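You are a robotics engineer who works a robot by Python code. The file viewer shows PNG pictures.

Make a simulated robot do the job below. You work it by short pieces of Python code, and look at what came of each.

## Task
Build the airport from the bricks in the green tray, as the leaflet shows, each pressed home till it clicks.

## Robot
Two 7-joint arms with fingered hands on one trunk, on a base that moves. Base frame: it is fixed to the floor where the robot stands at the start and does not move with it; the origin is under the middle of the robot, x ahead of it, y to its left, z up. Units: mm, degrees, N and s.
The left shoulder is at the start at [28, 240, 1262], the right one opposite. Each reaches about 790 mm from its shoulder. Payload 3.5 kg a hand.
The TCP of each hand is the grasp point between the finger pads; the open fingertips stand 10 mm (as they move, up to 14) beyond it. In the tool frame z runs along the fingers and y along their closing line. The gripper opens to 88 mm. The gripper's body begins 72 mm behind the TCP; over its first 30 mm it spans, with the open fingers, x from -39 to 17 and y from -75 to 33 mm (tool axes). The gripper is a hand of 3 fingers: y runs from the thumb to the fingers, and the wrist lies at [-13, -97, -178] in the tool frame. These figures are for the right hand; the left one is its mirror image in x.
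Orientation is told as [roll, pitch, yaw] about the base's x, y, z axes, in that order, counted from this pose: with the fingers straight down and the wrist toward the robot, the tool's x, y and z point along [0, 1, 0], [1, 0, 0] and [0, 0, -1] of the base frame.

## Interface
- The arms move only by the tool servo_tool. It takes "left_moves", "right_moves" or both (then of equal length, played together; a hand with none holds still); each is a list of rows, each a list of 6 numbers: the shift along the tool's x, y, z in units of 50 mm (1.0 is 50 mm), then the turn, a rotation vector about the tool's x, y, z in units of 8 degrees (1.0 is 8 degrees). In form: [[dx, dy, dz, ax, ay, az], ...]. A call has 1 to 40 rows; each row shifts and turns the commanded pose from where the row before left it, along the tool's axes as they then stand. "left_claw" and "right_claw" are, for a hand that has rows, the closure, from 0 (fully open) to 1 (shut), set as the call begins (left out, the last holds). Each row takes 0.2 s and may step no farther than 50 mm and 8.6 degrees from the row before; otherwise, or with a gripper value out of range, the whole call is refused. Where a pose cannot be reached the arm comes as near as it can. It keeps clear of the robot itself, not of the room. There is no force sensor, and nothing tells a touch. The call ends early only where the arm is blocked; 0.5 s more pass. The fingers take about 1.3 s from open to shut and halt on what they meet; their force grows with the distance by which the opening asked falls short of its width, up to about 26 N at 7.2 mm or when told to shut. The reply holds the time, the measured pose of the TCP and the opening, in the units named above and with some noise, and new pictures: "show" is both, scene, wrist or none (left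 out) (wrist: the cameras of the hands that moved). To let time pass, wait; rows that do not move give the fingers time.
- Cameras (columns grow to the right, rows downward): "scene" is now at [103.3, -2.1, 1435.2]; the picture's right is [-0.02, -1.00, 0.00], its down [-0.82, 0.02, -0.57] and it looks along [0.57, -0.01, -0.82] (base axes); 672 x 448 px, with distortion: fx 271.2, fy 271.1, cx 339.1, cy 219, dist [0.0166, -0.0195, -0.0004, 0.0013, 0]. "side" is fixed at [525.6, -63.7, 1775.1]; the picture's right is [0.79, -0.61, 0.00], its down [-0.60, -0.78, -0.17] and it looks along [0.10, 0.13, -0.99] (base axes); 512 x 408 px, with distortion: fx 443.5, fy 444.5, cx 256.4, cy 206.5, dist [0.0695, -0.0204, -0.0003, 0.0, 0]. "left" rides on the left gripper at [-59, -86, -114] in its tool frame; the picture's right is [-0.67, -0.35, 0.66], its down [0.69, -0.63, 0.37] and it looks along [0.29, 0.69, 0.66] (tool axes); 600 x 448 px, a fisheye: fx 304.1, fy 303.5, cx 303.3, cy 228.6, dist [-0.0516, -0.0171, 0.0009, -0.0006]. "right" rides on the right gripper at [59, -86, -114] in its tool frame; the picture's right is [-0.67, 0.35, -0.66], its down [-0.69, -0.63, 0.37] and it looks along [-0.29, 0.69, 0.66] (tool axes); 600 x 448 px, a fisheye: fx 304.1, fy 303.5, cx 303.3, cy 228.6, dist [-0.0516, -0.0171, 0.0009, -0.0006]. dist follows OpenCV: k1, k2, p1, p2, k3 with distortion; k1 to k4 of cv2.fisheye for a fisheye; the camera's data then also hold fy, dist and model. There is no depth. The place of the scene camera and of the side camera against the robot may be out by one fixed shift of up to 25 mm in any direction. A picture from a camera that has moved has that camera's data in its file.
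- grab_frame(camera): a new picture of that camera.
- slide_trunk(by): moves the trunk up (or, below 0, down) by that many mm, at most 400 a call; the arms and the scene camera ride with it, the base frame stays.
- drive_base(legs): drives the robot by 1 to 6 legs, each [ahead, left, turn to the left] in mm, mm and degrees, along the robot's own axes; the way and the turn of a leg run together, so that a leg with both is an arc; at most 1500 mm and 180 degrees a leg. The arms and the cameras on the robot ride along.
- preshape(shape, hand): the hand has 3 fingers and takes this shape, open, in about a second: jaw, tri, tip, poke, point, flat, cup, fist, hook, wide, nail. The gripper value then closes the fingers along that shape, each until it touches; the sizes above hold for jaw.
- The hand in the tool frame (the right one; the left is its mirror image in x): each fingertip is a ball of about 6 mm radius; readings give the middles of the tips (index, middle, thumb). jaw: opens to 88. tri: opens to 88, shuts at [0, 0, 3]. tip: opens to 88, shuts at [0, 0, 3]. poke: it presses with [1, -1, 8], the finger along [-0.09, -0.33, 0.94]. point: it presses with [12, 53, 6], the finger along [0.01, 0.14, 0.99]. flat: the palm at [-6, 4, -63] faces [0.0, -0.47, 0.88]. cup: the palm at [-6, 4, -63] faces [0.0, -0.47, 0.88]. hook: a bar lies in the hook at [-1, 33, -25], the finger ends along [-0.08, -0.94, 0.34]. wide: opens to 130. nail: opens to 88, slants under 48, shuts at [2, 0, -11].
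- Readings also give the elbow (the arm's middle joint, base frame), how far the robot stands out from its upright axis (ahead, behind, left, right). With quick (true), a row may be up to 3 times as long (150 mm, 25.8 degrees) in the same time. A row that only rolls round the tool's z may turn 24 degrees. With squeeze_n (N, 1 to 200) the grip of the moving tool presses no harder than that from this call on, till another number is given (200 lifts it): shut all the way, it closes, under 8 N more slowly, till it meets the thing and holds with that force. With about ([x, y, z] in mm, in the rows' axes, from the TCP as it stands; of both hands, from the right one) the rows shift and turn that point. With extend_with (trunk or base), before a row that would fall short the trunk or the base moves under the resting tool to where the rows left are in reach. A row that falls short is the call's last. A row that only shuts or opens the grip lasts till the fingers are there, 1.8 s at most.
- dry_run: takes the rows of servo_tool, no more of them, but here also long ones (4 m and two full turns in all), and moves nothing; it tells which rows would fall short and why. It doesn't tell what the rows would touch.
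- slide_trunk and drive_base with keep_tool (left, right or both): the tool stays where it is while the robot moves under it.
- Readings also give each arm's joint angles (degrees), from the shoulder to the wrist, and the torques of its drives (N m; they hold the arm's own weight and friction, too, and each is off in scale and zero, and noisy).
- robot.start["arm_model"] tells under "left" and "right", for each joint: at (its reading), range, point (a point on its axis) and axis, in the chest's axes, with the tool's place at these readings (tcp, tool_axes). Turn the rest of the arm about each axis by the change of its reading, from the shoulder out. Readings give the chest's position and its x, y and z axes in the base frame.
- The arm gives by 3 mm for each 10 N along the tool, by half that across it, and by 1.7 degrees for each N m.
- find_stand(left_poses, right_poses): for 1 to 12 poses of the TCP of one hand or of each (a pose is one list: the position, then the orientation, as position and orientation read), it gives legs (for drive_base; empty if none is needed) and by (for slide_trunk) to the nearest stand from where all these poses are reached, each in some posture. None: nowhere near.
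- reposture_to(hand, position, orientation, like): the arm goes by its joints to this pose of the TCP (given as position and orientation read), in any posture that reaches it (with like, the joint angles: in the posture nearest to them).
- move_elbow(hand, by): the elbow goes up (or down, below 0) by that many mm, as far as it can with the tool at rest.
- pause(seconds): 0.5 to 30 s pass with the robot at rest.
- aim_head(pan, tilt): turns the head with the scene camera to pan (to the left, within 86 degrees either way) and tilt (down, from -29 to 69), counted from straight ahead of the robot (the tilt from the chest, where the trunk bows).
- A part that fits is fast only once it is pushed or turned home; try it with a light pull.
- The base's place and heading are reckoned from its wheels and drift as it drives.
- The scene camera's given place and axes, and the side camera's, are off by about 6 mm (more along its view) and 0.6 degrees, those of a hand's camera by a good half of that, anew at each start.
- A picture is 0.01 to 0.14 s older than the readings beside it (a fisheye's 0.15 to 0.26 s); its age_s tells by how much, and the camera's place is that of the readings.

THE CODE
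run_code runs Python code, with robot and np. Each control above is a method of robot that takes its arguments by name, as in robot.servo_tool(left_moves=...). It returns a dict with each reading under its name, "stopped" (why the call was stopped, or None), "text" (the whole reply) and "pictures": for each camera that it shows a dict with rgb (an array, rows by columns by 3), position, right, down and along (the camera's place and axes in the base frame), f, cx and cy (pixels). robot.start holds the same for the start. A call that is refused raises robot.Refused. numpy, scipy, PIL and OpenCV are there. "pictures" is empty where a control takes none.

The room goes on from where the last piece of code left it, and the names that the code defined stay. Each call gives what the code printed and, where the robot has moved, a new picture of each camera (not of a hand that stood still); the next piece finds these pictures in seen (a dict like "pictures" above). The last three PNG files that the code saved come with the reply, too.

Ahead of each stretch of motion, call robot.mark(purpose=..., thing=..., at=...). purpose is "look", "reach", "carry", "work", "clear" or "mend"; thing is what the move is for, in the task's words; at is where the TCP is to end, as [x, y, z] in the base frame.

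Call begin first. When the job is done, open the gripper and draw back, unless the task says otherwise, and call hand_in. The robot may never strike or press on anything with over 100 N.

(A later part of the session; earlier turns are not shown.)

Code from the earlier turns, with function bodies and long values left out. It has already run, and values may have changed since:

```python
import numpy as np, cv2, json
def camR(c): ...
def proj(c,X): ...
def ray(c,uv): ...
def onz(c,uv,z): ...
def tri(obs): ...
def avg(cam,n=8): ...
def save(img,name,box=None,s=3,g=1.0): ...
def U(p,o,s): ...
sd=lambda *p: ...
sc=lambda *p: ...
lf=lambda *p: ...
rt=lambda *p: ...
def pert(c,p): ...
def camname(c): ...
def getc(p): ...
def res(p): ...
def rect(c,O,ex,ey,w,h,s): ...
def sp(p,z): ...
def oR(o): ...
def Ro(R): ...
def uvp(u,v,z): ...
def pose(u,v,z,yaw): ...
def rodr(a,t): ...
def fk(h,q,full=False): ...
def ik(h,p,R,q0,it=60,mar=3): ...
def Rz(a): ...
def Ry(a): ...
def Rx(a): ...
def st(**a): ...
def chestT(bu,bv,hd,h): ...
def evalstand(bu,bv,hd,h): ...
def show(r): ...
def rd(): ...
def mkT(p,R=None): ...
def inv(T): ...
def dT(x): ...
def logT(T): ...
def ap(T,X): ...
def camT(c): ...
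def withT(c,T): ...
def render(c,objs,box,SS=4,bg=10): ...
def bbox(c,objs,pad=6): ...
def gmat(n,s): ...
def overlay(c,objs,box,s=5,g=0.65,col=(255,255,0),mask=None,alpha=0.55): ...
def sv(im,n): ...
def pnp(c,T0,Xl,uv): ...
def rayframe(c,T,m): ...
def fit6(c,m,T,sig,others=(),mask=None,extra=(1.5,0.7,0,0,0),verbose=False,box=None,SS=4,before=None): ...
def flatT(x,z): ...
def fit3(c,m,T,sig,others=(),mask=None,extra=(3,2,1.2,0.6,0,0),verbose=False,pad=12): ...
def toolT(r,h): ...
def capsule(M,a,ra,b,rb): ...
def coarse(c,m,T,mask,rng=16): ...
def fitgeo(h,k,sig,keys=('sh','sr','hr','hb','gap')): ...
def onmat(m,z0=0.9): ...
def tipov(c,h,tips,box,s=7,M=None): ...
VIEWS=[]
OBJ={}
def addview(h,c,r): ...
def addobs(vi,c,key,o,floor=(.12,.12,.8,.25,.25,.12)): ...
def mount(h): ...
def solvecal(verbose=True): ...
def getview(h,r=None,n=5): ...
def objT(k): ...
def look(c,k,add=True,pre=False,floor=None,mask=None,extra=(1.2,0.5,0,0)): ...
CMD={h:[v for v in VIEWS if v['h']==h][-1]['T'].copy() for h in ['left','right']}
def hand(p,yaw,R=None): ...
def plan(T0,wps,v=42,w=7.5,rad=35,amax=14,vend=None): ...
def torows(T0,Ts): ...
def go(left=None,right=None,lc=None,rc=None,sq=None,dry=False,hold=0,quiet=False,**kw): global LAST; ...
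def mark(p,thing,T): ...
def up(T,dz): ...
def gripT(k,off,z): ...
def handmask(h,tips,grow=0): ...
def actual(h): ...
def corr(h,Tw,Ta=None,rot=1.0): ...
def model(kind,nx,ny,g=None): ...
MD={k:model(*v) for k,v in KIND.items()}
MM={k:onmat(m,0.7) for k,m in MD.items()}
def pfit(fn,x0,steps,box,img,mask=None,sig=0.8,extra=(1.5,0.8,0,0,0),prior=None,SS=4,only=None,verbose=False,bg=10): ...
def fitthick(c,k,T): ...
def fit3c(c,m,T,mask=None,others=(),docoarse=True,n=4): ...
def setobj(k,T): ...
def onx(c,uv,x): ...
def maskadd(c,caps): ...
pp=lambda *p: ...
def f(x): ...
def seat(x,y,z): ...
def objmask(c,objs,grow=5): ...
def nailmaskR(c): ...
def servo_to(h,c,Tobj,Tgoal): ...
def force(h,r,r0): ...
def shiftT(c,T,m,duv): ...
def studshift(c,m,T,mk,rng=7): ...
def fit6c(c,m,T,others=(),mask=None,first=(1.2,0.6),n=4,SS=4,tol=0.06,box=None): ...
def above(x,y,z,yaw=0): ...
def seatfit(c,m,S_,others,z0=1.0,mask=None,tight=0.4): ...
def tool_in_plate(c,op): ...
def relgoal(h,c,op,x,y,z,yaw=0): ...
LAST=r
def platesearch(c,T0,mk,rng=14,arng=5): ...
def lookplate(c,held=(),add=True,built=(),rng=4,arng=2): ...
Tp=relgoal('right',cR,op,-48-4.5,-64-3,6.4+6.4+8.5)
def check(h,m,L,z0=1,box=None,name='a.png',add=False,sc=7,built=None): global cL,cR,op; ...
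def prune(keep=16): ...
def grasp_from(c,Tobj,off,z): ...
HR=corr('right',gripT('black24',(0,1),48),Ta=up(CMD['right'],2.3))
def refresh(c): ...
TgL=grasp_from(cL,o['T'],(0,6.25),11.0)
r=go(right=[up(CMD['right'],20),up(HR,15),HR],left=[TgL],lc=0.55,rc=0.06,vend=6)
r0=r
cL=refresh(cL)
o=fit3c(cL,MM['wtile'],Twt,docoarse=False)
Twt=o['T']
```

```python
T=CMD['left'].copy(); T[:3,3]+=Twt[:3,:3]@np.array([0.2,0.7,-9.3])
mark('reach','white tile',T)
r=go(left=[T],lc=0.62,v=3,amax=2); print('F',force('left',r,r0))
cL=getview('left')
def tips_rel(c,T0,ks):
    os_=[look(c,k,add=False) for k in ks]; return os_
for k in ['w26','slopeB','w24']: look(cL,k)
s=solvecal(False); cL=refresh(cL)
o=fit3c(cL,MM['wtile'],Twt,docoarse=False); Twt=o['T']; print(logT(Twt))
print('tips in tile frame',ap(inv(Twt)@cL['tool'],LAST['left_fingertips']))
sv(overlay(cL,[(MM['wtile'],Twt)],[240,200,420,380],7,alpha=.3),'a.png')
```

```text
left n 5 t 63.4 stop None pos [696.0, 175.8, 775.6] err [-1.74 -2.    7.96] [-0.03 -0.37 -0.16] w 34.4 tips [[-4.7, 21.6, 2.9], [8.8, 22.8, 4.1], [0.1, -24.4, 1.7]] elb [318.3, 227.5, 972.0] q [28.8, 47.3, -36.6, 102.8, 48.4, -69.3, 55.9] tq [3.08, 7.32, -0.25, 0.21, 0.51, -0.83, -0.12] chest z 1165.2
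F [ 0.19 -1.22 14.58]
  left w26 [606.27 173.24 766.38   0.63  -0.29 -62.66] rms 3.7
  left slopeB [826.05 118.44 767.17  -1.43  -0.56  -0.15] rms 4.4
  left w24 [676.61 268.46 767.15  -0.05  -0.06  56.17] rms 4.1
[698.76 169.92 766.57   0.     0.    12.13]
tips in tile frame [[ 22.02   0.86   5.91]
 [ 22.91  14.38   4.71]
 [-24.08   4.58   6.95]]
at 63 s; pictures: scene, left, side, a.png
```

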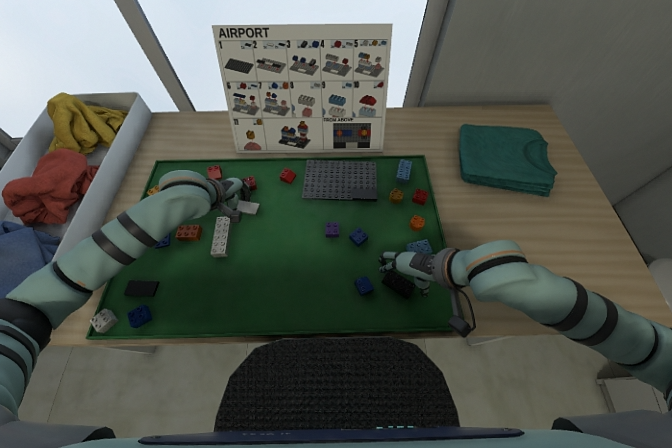

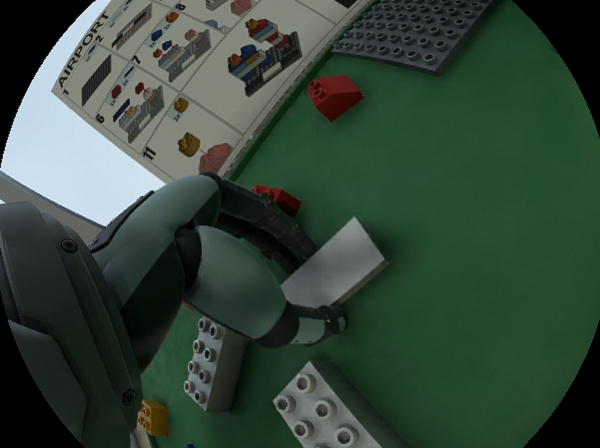

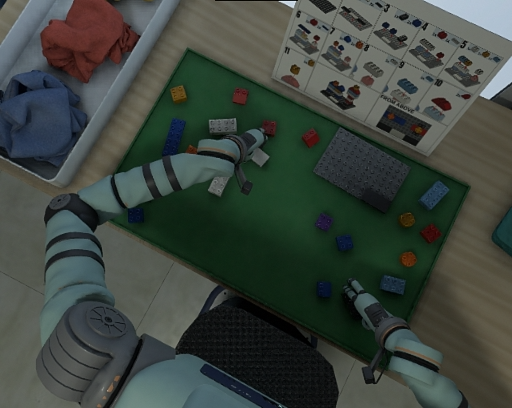

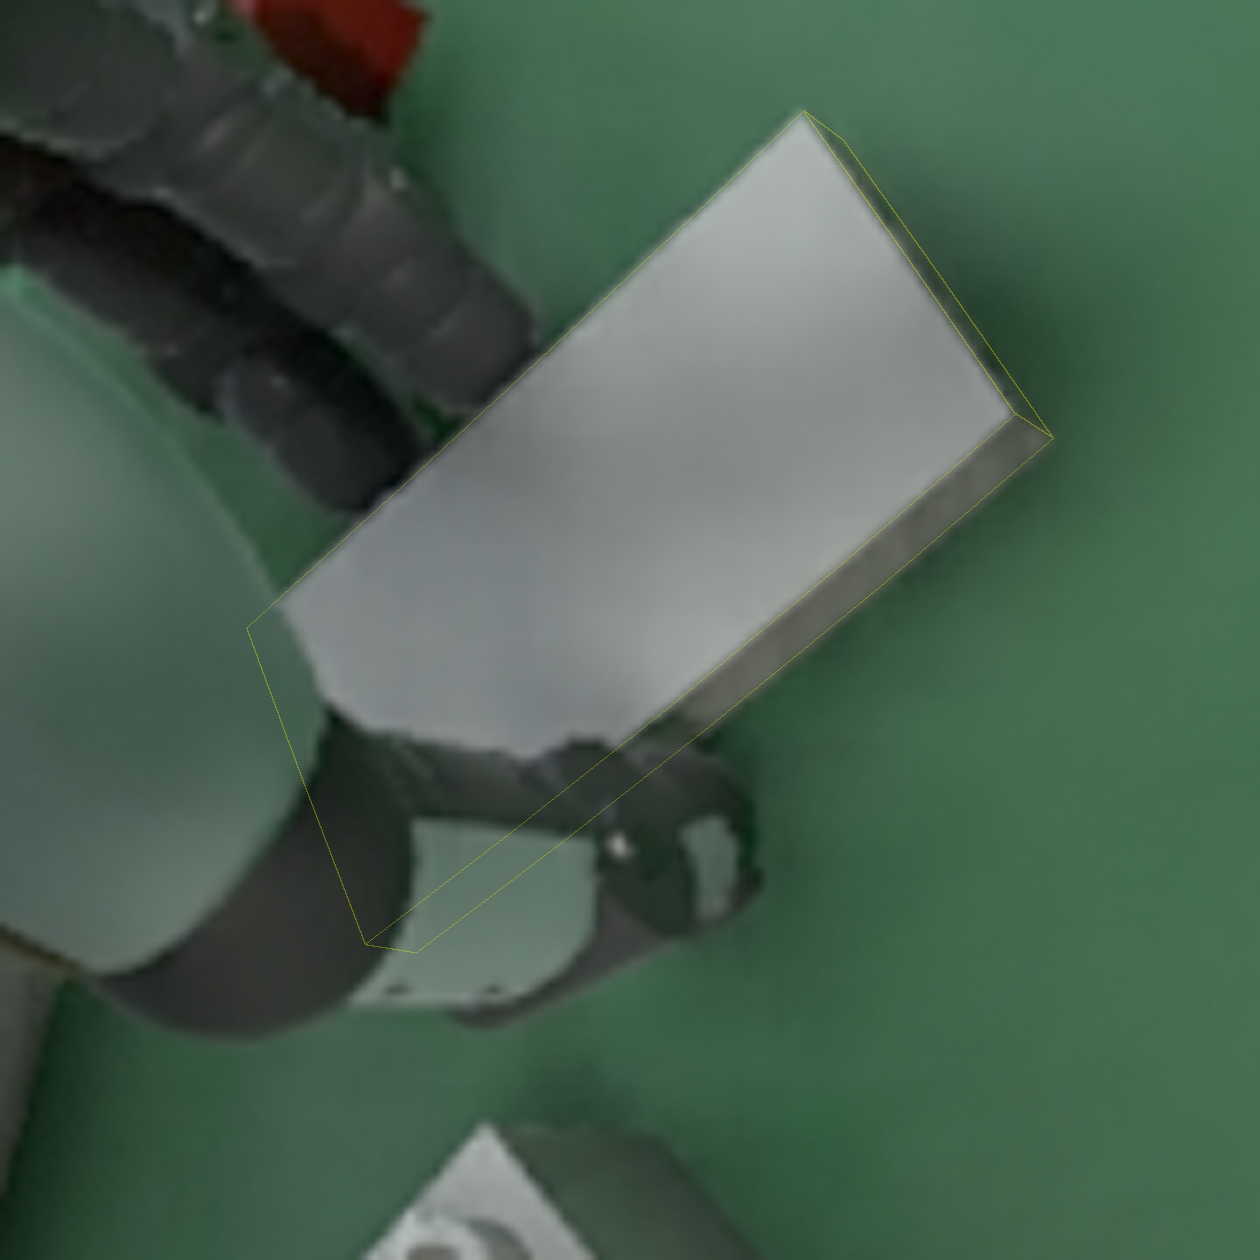

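```python
def about(T,p,rv): return T@mkT(p)@dT([0,0,0,*rv])@mkT(-np.array(p,float))
T=up(about(CMD['left'],[2,22,3.5],[-2.8,1.5,0]),-0.8)
r=go(left=[T],w=3); print('F',force('left',r,r0))
r=go(left=[T],lc=1.0,sq=9); print('F',force('left',r,r0))
cL=getview('left')
for k in ['w26','slopeB','w24']: look(cL,k)
s=solvecal(False); cL=refresh(cL)
o=fit3c(cL,MM['wtile'],Twt,docoarse=False); Twt=o['T']; print(logT(Twt))
print('tips in tile frame',ap(inv(Twt)@cL['tool'],LAST['left_fingertips']))
sv(overlay(cL,[(MM['wtile'],Twt)],[240,200,420,380],7,alpha=.3),'a.png')
```

```text
left n 4 t 64.5 stop None pos [696.6, 173.1, 776.1] err [-1.02 -4.59 10.4 ] [-0.29  0.29 -0.13] w 34.9 tips [[-4.7, 21.6, 2.9], [8.9, 22.6, 3.9], [0.1, -24.4, 1.7]] elb [312.7, 225.5, 968.3] q [27.4, 46.8, -36.4, 104.1, 44.1, -68.6, 56.8] tq [1.97, 6.68, -0.49, -1.36, 0.16, -0.7, -0.18] chest z 1165.5
F [-6.4  -0.44 21.09]
left n 1 t 65.4 stop None pos [697.6, 174.8, 777.1] err [-0.02 -2.89 11.4 ] [ 0.05 -0.25  0.08] w 20.7 tips [[-5.3, 14.8, 3.6], [8.8, 13.6, 3.7], [0.2, -20.0, 1.3]] elb [316.3, 227.4, 965.5] q [27.3, 46.8, -36.2, 104.2, 43.4, -68.2, 56.8] tq [0.29, 5.85, -1.49, -1.55, 0.86, -1.26, -0.17] chest z 1165.4
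F [-0.69 -1.39 20.79]
  left w26 [605.75 172.07 765.68   0.89  -0.37 -62.51] rms 3.8
  left slopeB [825.7  117.85 767.61  -0.51  -1.27   0.35] rms 4.6
  left w24 [675.86 267.38 767.14   0.04  -0.48  56.42] rms 3.9
[697.54 169.24 766.57   0.     0.    14.04]
tips in tile frame [[ 16.92  -0.15   6.15]
 [ 15.86  13.96   6.34]
 [-17.9    5.64   6.88]]
at 65 s; pictures: scene, left, side, a.png
```

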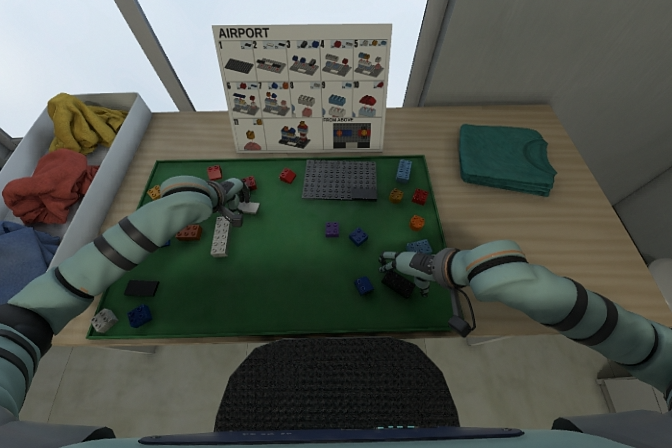

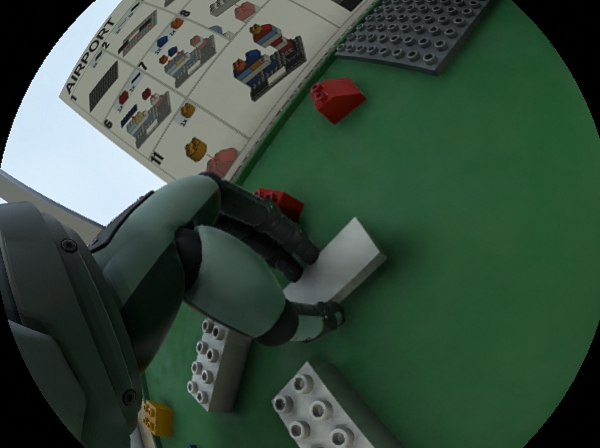

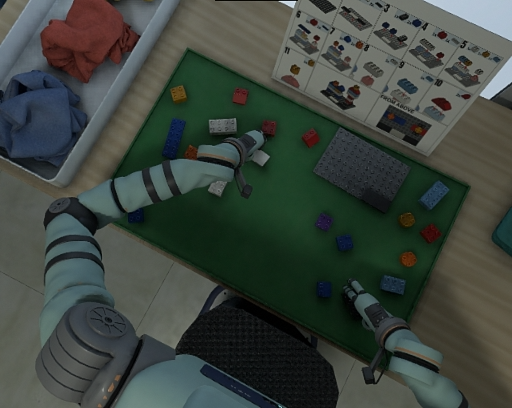

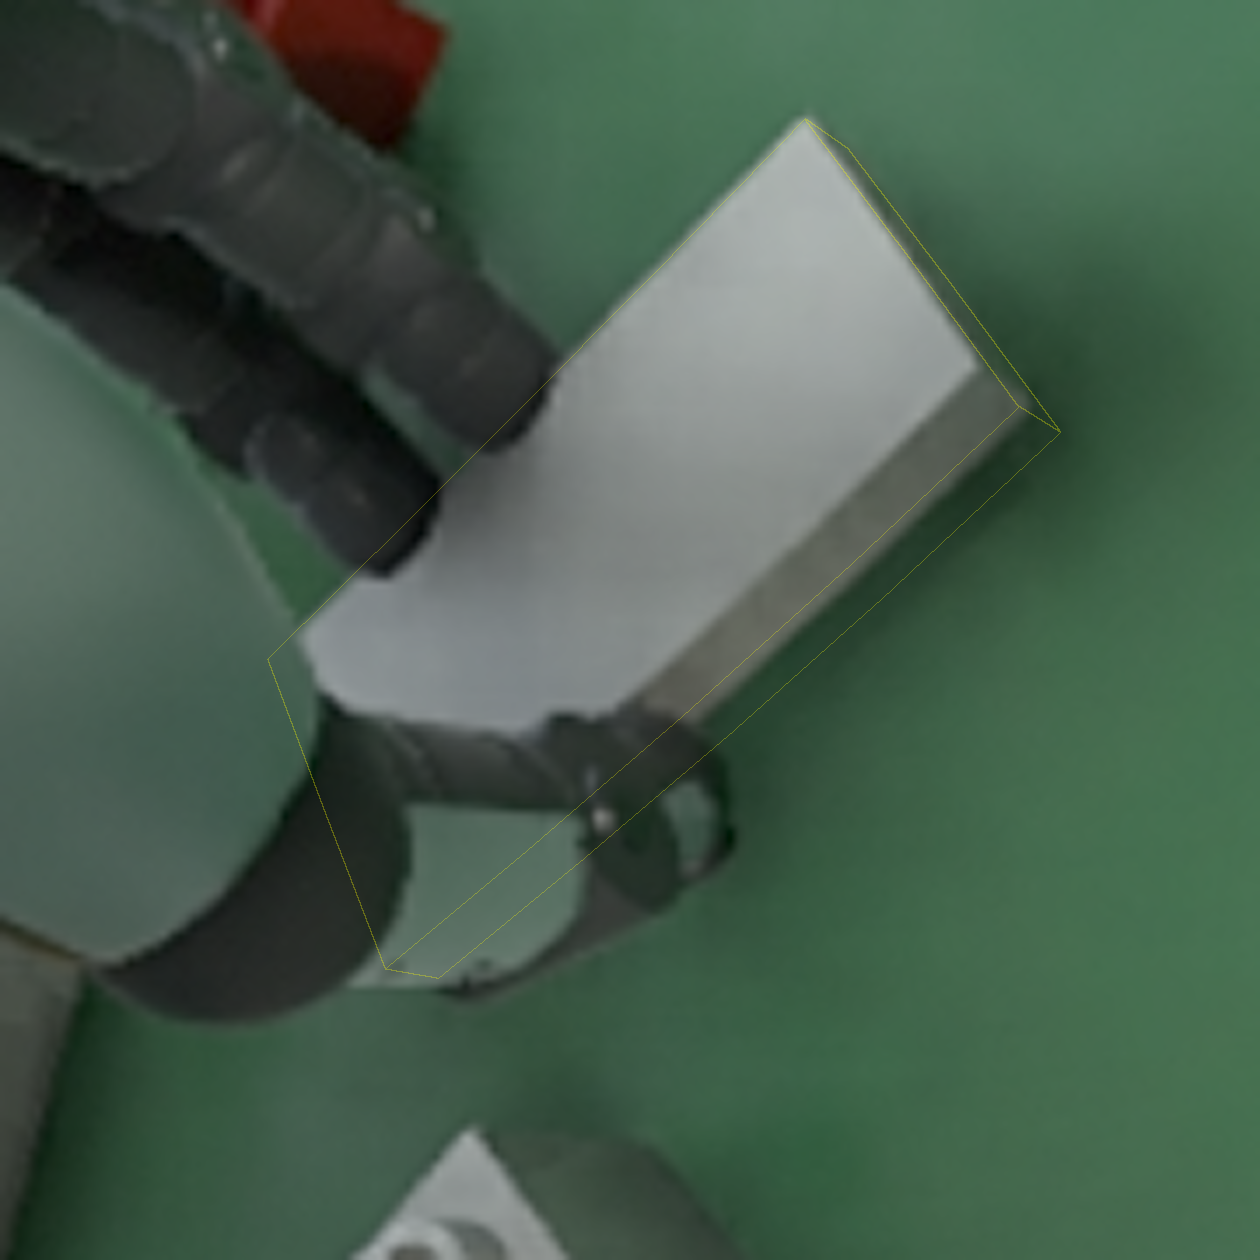

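```python
cL['mask']=handmask('left',LAST['left_fingertips'],1)
o=fit6c(cL,MD['wtile'],Twt@dT([0,0,2.5,0,10,0]),first=(2,1.5,1,.5)); print(logT(inv(Twt)@o['T']),o['rms'],o['sd'])
print('tips in tile frame',ap(inv(o['T'])@cL['tool'],LAST['left_fingertips']))
sv(overlay(cL,[(MD['wtile'],o['T'])],[240,200,420,380],7,alpha=.3,mask=cL['mask']),'a.png')
sv(tipov(cL,'left',LAST['left_fingertips'],[250,210,390,350],8,M=mount('left')),'b.png')
c=avg('right',6); save(c['rgb'],'c.png',(320,30,400,110),12,0.6)
```

```text
[ 1.56  0.01 -0.05  0.01  8.27  0.58] 1.4709450887382447 [0.04 0.02 0.21 0.07 0.11 0.05]
tips in tile frame [[ 14.31  -0.31   8.35]
 [ 13.37  13.81   8.39]
 [-20.19   5.83   4.07]]
at 65 s; pictures: a.png, b.png, c.png
```

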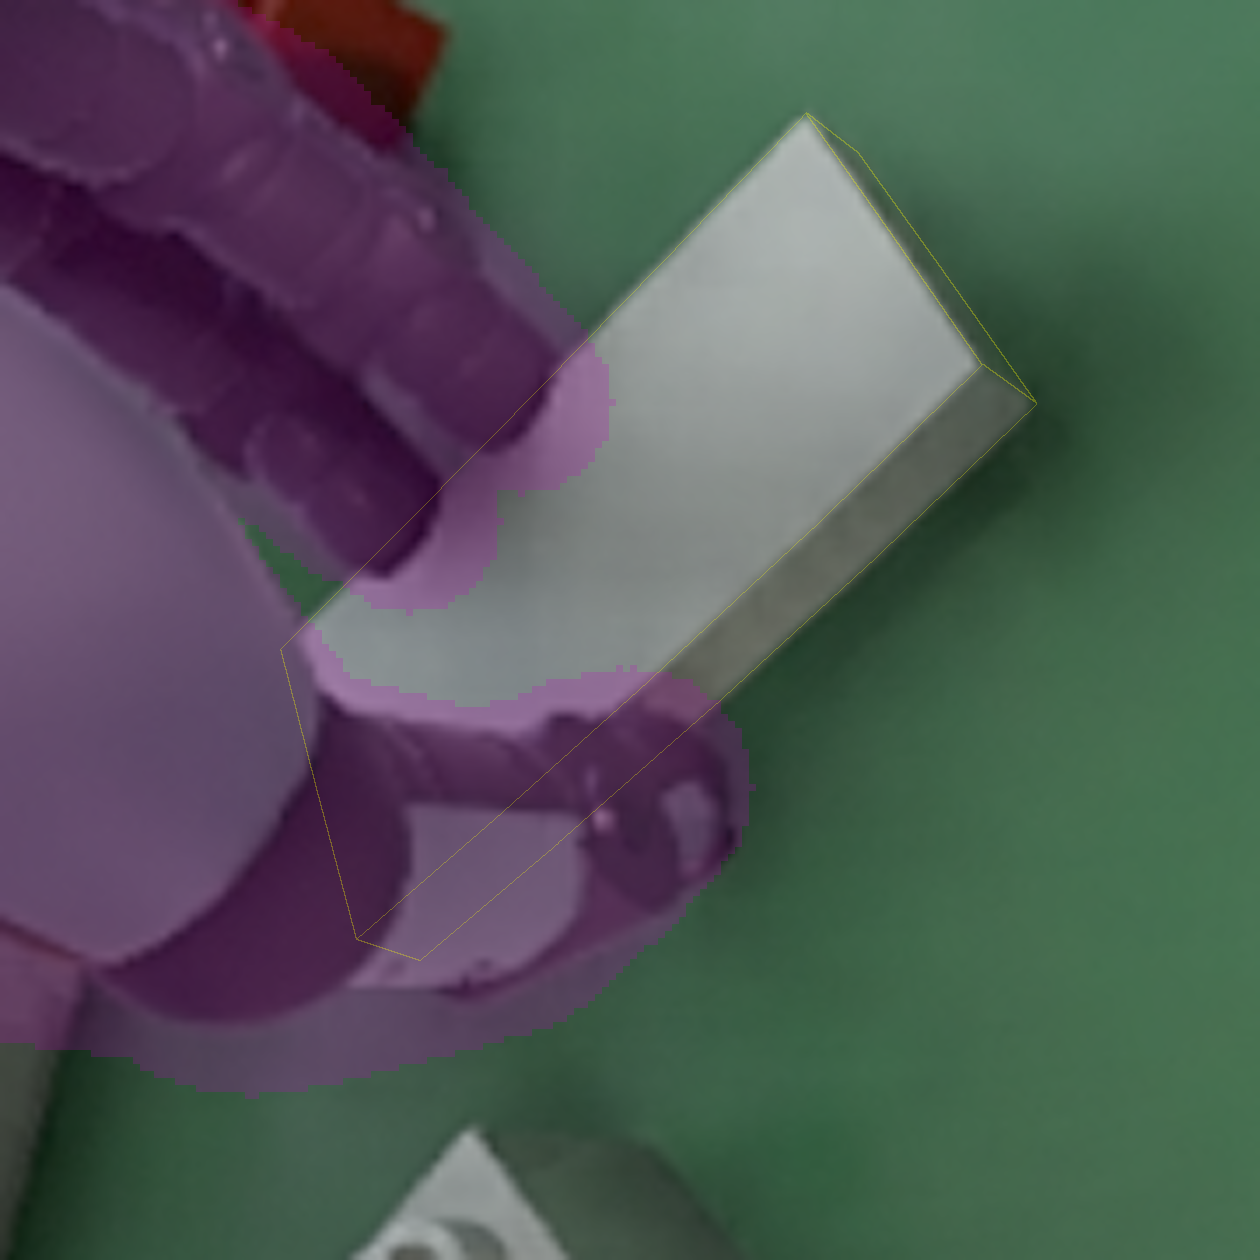

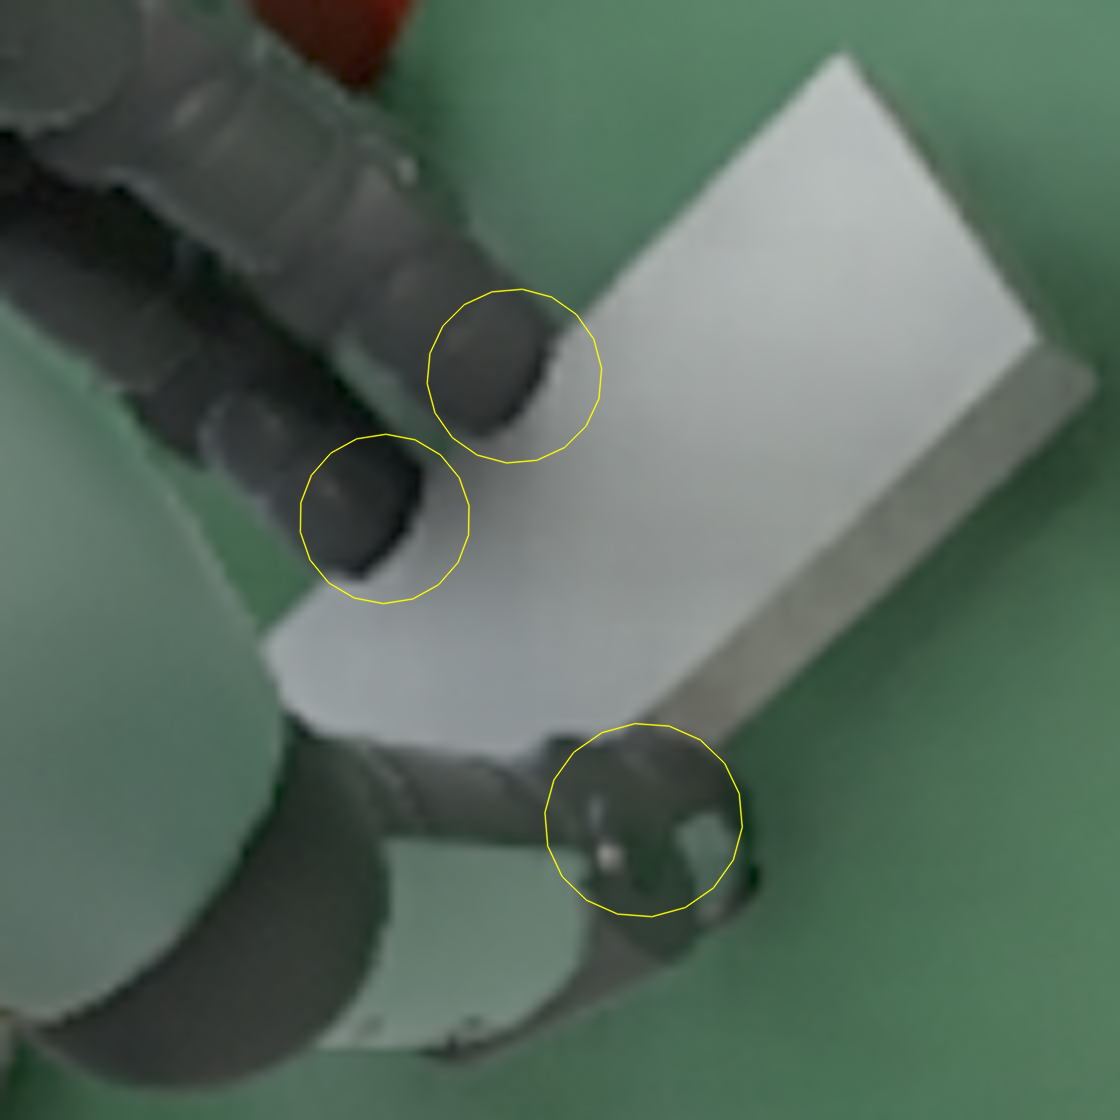

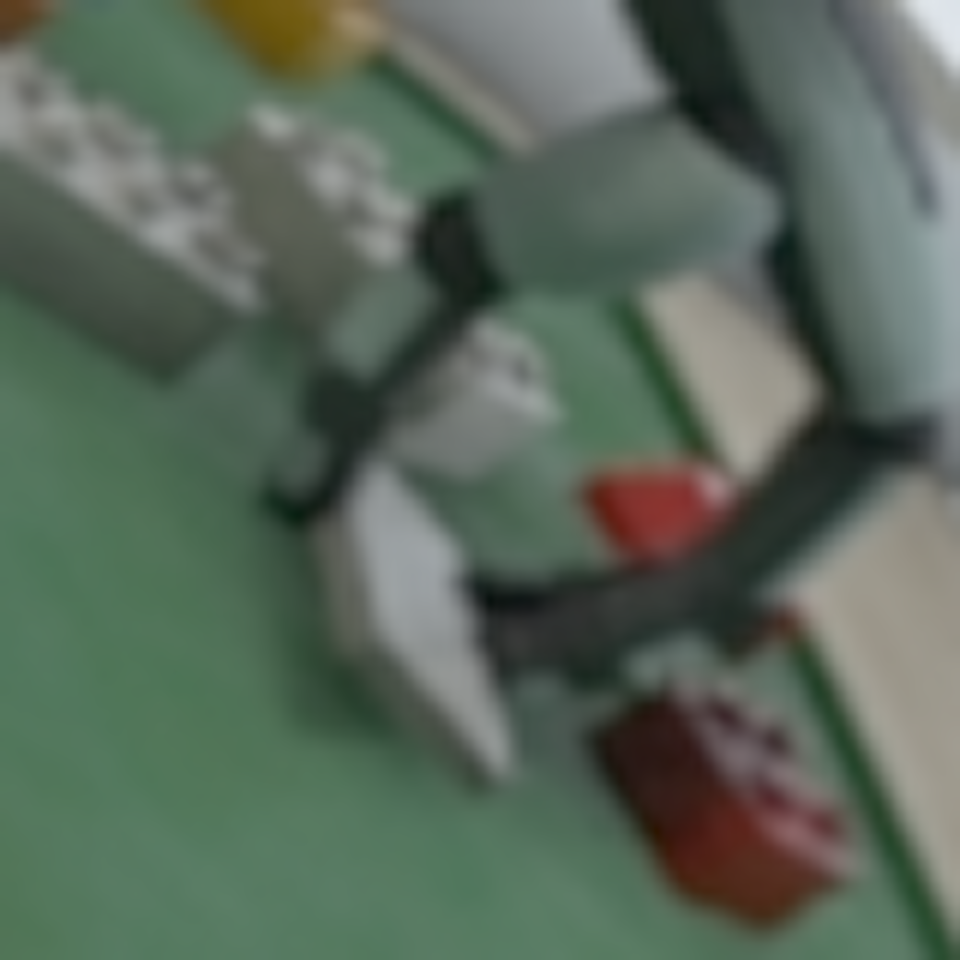

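```python
Th_=corr('left',Twt@hand([0,-2,36],0),Ta=mkT(CMD['left'][:3,3]+[-.7,-2.3,.3],CMD['left'][:3,:3]))
mark('mend','white tile',Th_)
r=go(left=[up(CMD['left'],9)],lc=0.55,v=3,amax=3)
r=go(left=[Th_],v=20,amax=10)
r=robot.preshape(shape='nail',hand='left'); LAST=r
cL=getview('left')
for k in ['w26','slopeB','w24']: look(cL,k)
s=solvecal(False); cL=refresh(cL)
o=fit3c(cL,MM['wtile'],Twt); Twt=o['T']; print(logT(Twt),o['rms']); setobj('wtile',Twt)
print('redA',logT(inv(Twt)@objT('redA')),'w26',logT(inv(Twt)@objT('w26')))
sv(overlay(cL,[(MM['wtile'],Twt),(MM['redA'],objT('redA')),(MM['w26'],objT('w26'))],[220,170,460,430],5,alpha=.3),'a.png')
```

```text
left n 4 t 66.8 stop None pos [696.4, 174.2, 777.6] err [-1.22 -3.49  2.9 ] [-0.12  0.02 -0.03] w 39.4 tips [[-4.6, 25.1, 3.5], [8.4, 26.2, 2.5], [0.5, -27.2, 3.3]] elb [311.1, 224.3, 967.6] q [27.0, 47.1, -36.1, 105.0, 43.8, -68.9, 57.1] tq [7.24, 7.54, 2.68, 3.68, -0.16, 0.13, -0.06] chest z 1165.2
left n 3 t 67.8 stop None pos [697.1, 167.7, 803.2] err [-1.63 -1.9   0.93] [-0.22  0.05  0.06] w 39.1 tips [[-4.6, 25.1, 3.5], [8.4, 26.2, 2.5], [0.5, -27.2, 3.3]] elb [321.0, 234.2, 976.3] q [29.8, 48.2, -35.0, 107.7, 51.7, -76.1, 59.9] tq [9.69, 7.53, 3.6, 4.49, -0.21, 0.39, -0.05] chest z 1165.1
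  left w26 [605.32 171.73 766.46   0.45  -0.04 -62.46] rms 4.0
  left slopeB [826.76 117.71 765.72  -1.66  -0.87   0.03] rms 4.1
  left w24 [675.58 267.69 766.68   0.22  -0.    56.41] rms 4.3
[699.36 168.57 766.57   0.     0.    15.3 ] 1.9725492474247943
redA [66.58 11.88 -0.1   0.    0.   27.71] w26 [-89.    27.42  -0.1    0.     0.   -77.64]
at 69 s; pictures: scene, left, side, a.png
```

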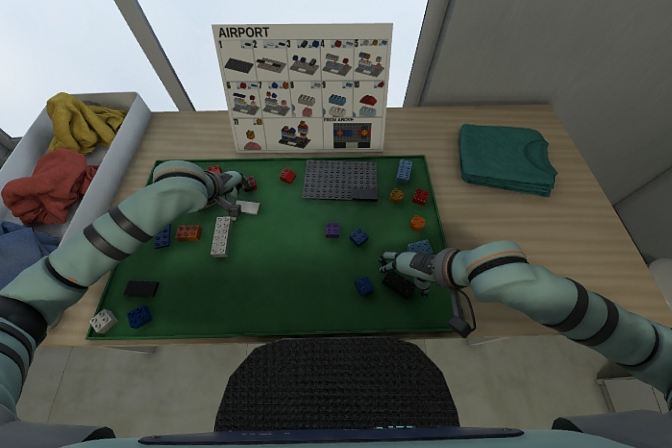

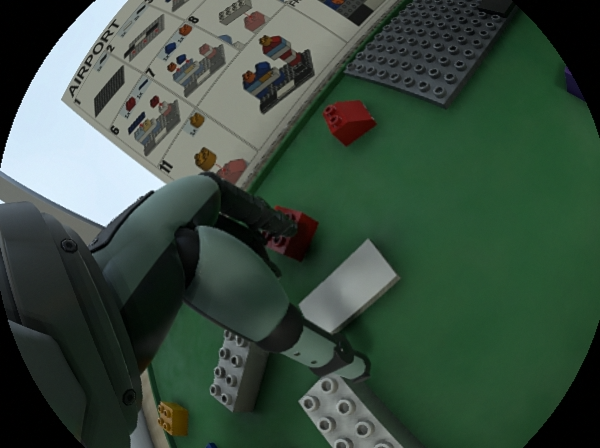

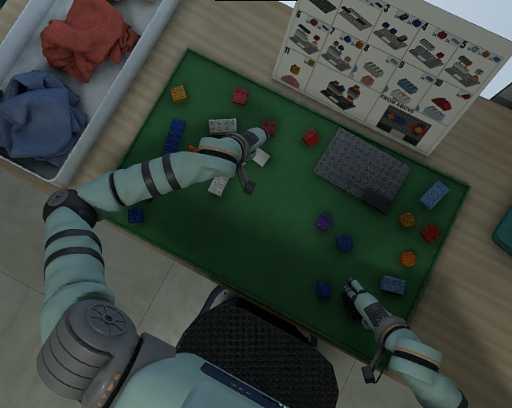

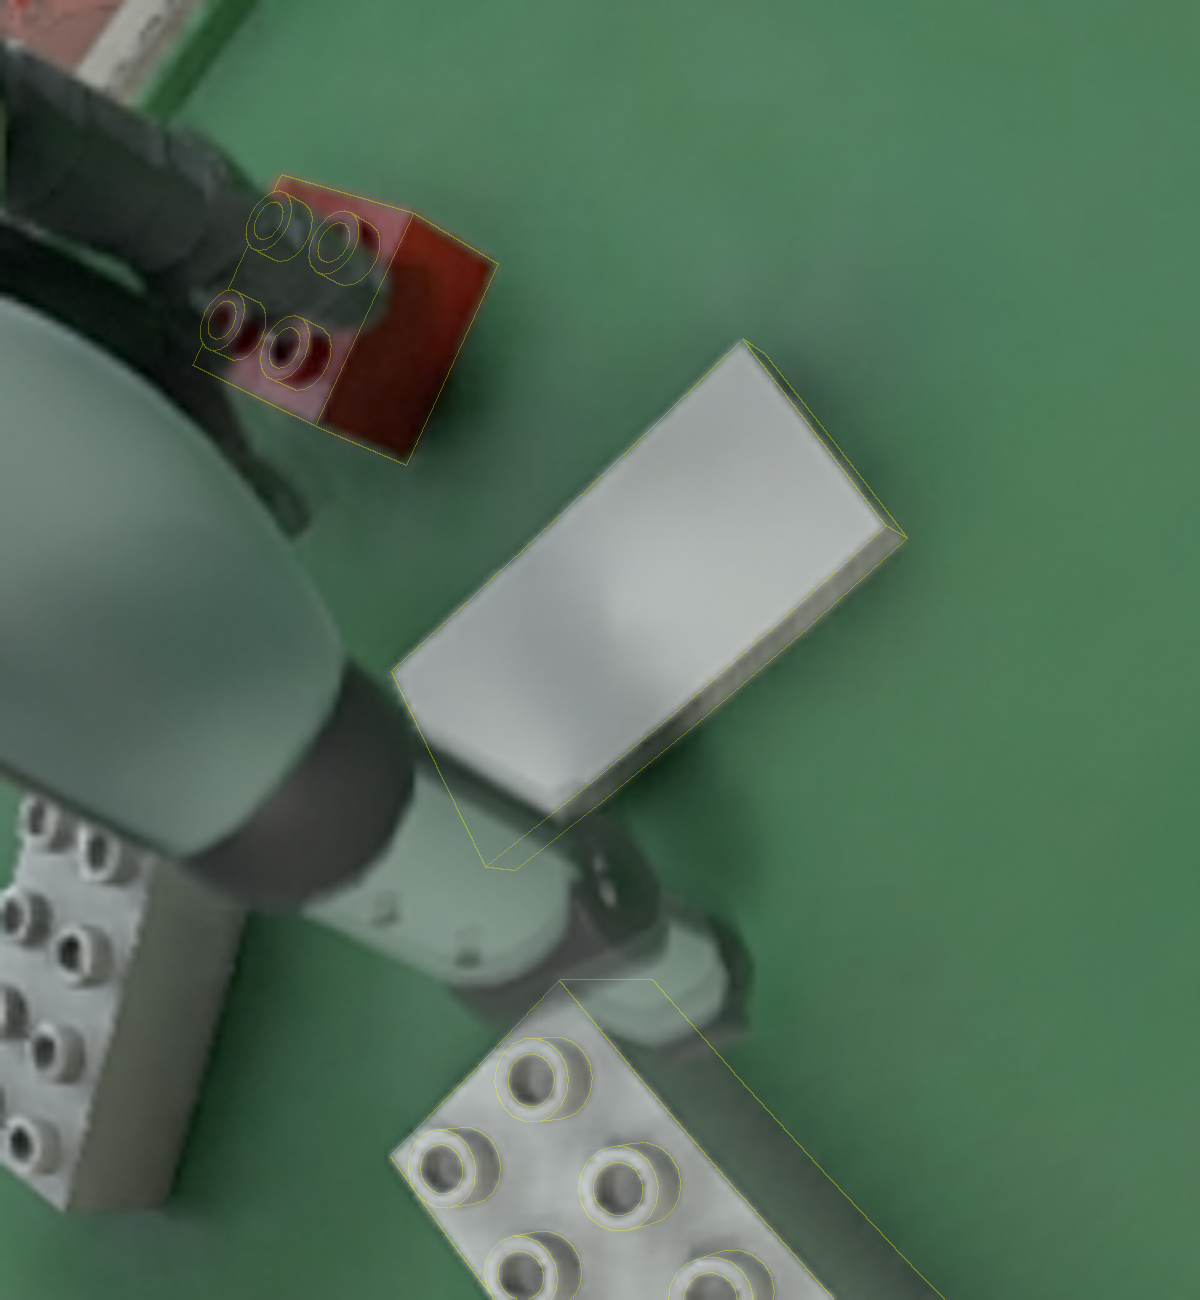

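```python
r0=LAST
T=grasp_from(cL,Twt,(0,-1.5),-5.6); mark('mend','white tile',T)
r=go(left=[T],lc=0.555,v=8,amax=4,vend=3); print('F',force('left',r,r0))
def nailmask(c):
    h=c['h']; mir=(lambda p:np.array(p,float)) if h=='right' else (lambda p:np.array([610-p[0],p[1]-5.]))
    tips=LAST[h+'_fingertips']; c['mask']=handmask(h,[tips[0],tips[0],tips[2]],1)
    t=proj(withT(c,mount(h)),tips); kn=t[2]+(np.array([-13,33]) if h=='right' else np.array([13,33]))
    maskadd(c,[(t[2],17,kn,19),(kn,19,mir((345,345)),29),(mir((385,285)),50,mir((360,330)),34),(mir((345,275)),15,mir((360,255)),18)])
cL=getview('left'); nailmask(cL)
for k in ['w26','slopeB','w24']: look(cL,k)
s=solvecal(False); cL=refresh(cL)
o=fit3c(cL,MM['wtile'],Twt,docoarse=False); Twt=o['T']; print(logT(Twt),o['rms'])
print('tips in tile frame',ap(inv(Twt)@cL['tool'],LAST['left_fingertips']))
sv(overlay(cL,[(MM['wtile'],Twt),(MM['redA'],objT('redA')),(MM['w26'],objT('w26'))],[220,170,460,430],5,alpha=.3,mask=cL['mask']),'a.png')
```

```text
left n 8 t 71.3 stop None pos [698.4, 166.3, 762.7] err [-1.96 -2.88  2.24] [-0.22 -0.08  0.25] w 38.6 tips [[-1.1, 25.0, -10.7], [6.8, -2.7, -39.7], [0.4, -25.7, -11.0]] elb [321.7, 219.4, 959.7] q [27.5, 44.7, -36.8, 102.4, 44.5, -70.4, 58.7] tq [8.66, 7.12, 3.21, 5.11, -0.26, 0.4, 0.01] chest z 1165.1
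F [0.1  0.65 0.28]
  left w26 [605.97 171.42 765.81   0.32   0.1  -62.48] rms 3.7
  left slopeB [824.86 116.84 766.47  -1.66  -0.5    0.46] rms 5.2
  left w24 [676.05 266.76 766.16  -0.     0.06  56.25] rms 4.0
[699.31 168.6  766.57   0.     0.    15.4 ] 2.076018771039427
tips in tile frame [[ 24.08  -2.37   6.67]
 [ -3.7    5.48  35.6 ]
 [-26.63  -1.01   6.86]]
at 71 s; pictures: scene, left, side, a.png
```

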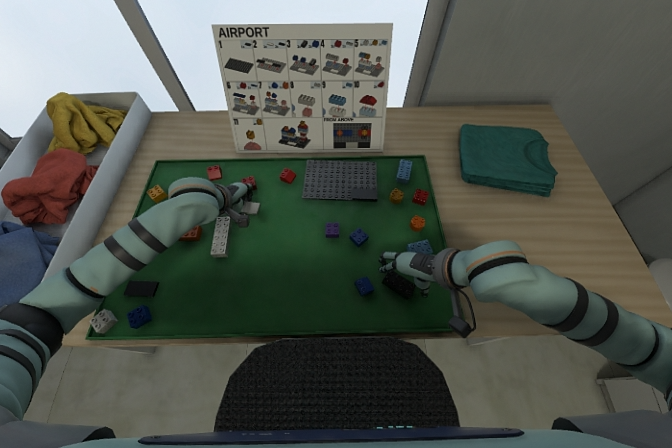

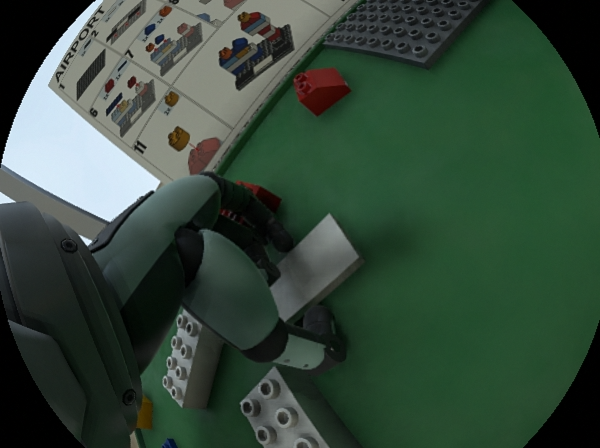

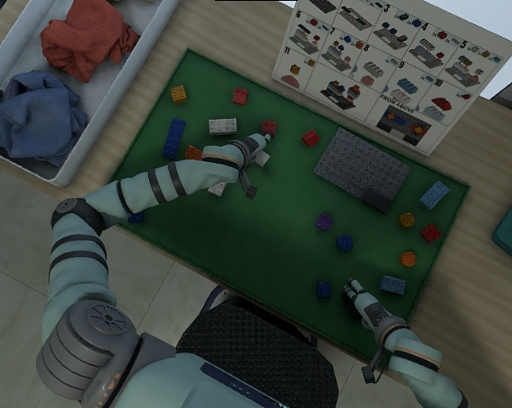

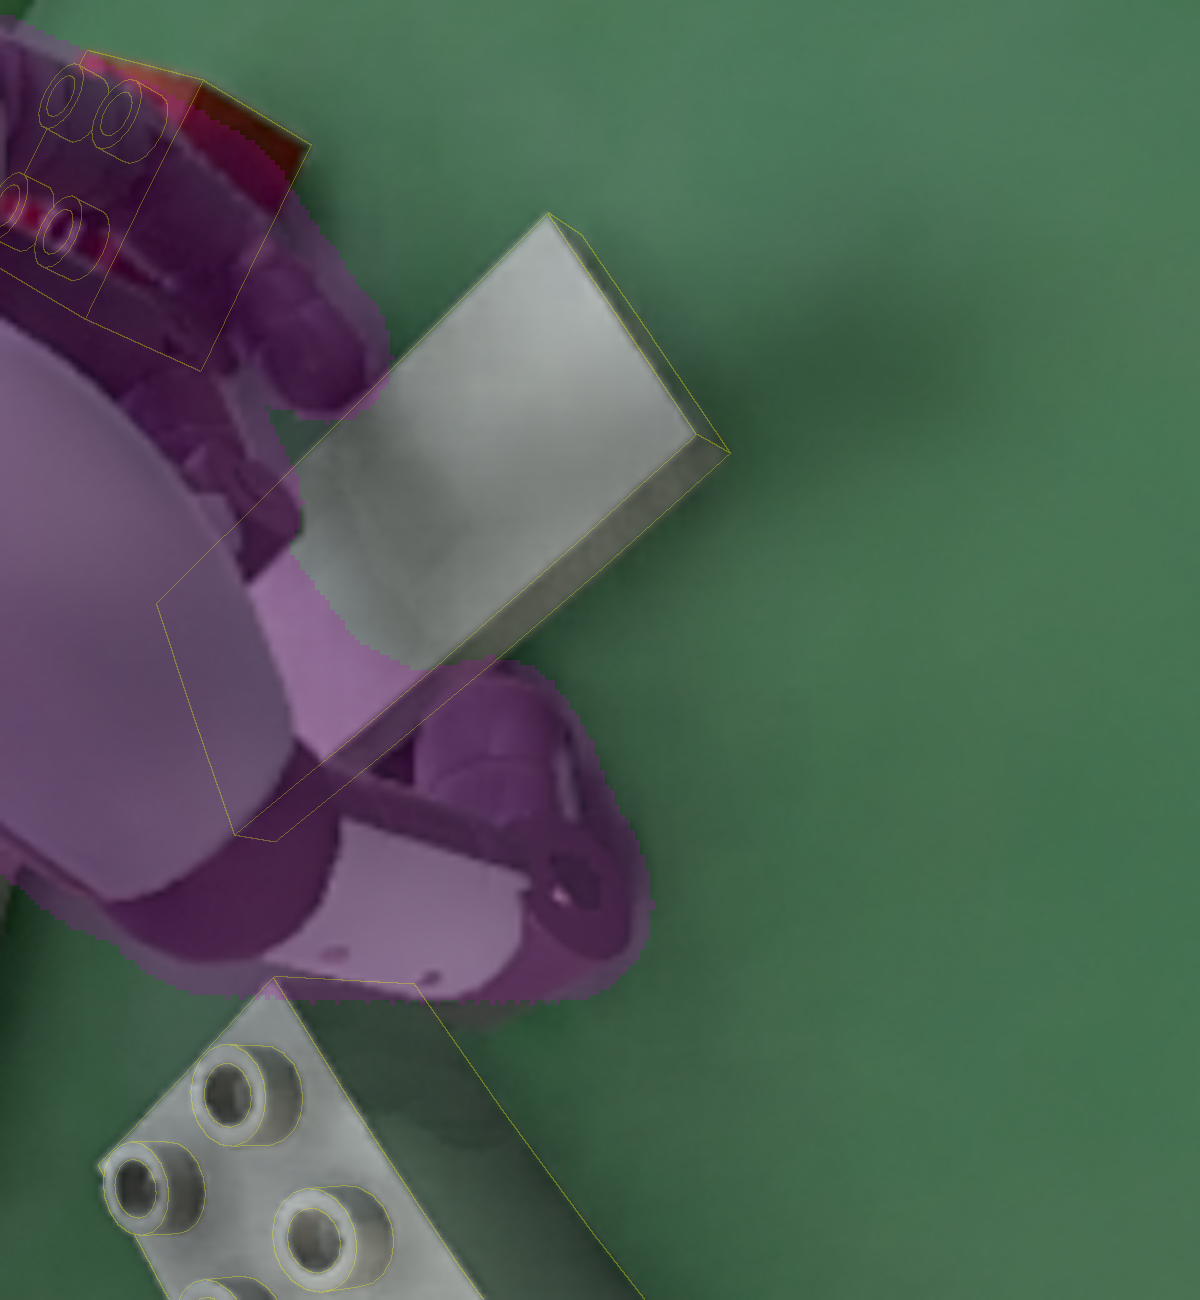

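```python
T=CMD['left'].copy(); T[:3,3]+=Twt[:3,:3]@np.array([1.2,0.3,-2.2])
r=go(left=[T]); print('F',force('left',r,r0))
r=go(left=[T],lc=0.70,sq=5); print('F',force('left',r,r0))
cL=getview('left'); nailmask(cL)
for k in ['w26','slopeB','w24']: look(cL,k)
s=solvecal(False); cL=refresh(cL)
o=fit6c(cL,MD['wtile'],Twt); print(logT(inv(Twt)@o['T']),o['rms'])
print('tips in tile frame',ap(inv(o['T'])@cL['tool'],LAST['left_fingertips']))
sv(overlay(cL,[(MD['wtile'],o['T'])],[230,190,400,380],7,alpha=.3),'a.png'); Th=inv(cL['tool'])@o['T']
```

```text
left n 1 t 71.9 stop None pos [698.6, 166.9, 761.9] err [-2.83 -2.89  3.64] [-0.29 -0.2   0.25] w 39.0 tips [[-1.1, 25.0, -10.7], [6.8, -2.7, -39.7], [0.4, -25.7, -11.0]] elb [322.8, 218.2, 959.8] q [27.7, 44.5, -36.8, 101.9, 44.4, -70.1, 58.5] tq [7.93, 6.64, 2.58, 3.96, -0.06, 0.22, -0.08] chest z 1164.9
F [-0.45  0.68  3.56]
left n 1 t 72.6 stop None pos [699.0, 167.2, 761.6] err [-2.43 -2.59  3.34] [-0.26 -0.3   0.15] w 31.4 tips [[-1.7, 20.8, -10.6], [6.8, -2.7, -39.7], [-1.2, -21.1, -11.9]] elb [322.8, 218.2, 959.8] q [27.7, 44.5, -36.8, 101.9, 44.3, -70.0, 58.5] tq [7.44, 7.1, 2.38, 3.99, 0.01, 0.12, -0.03] chest z 1164.8
F [0.76 0.26 3.2 ]
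  left w26 [605.62 171.84 766.27   0.23   0.05 -62.47] rms 3.7
  left slopeB [824.83 116.91 766.97  -1.71  -0.75   0.1 ] rms 5.1
  left w24 [675.88 267.25 766.59   0.09   0.05  56.33] rms 4.0
[ 2.41  0.69 -2.27 -0.12 -1.39 -0.17] 1.7197602430859673
tips in tile frame [[ 19.44  -3.49   7.21]
 [ -3.55   4.86  36.76]
 [-22.43  -3.22   9.31]]
at 73 s; pictures: scene, left, side, a.png
```

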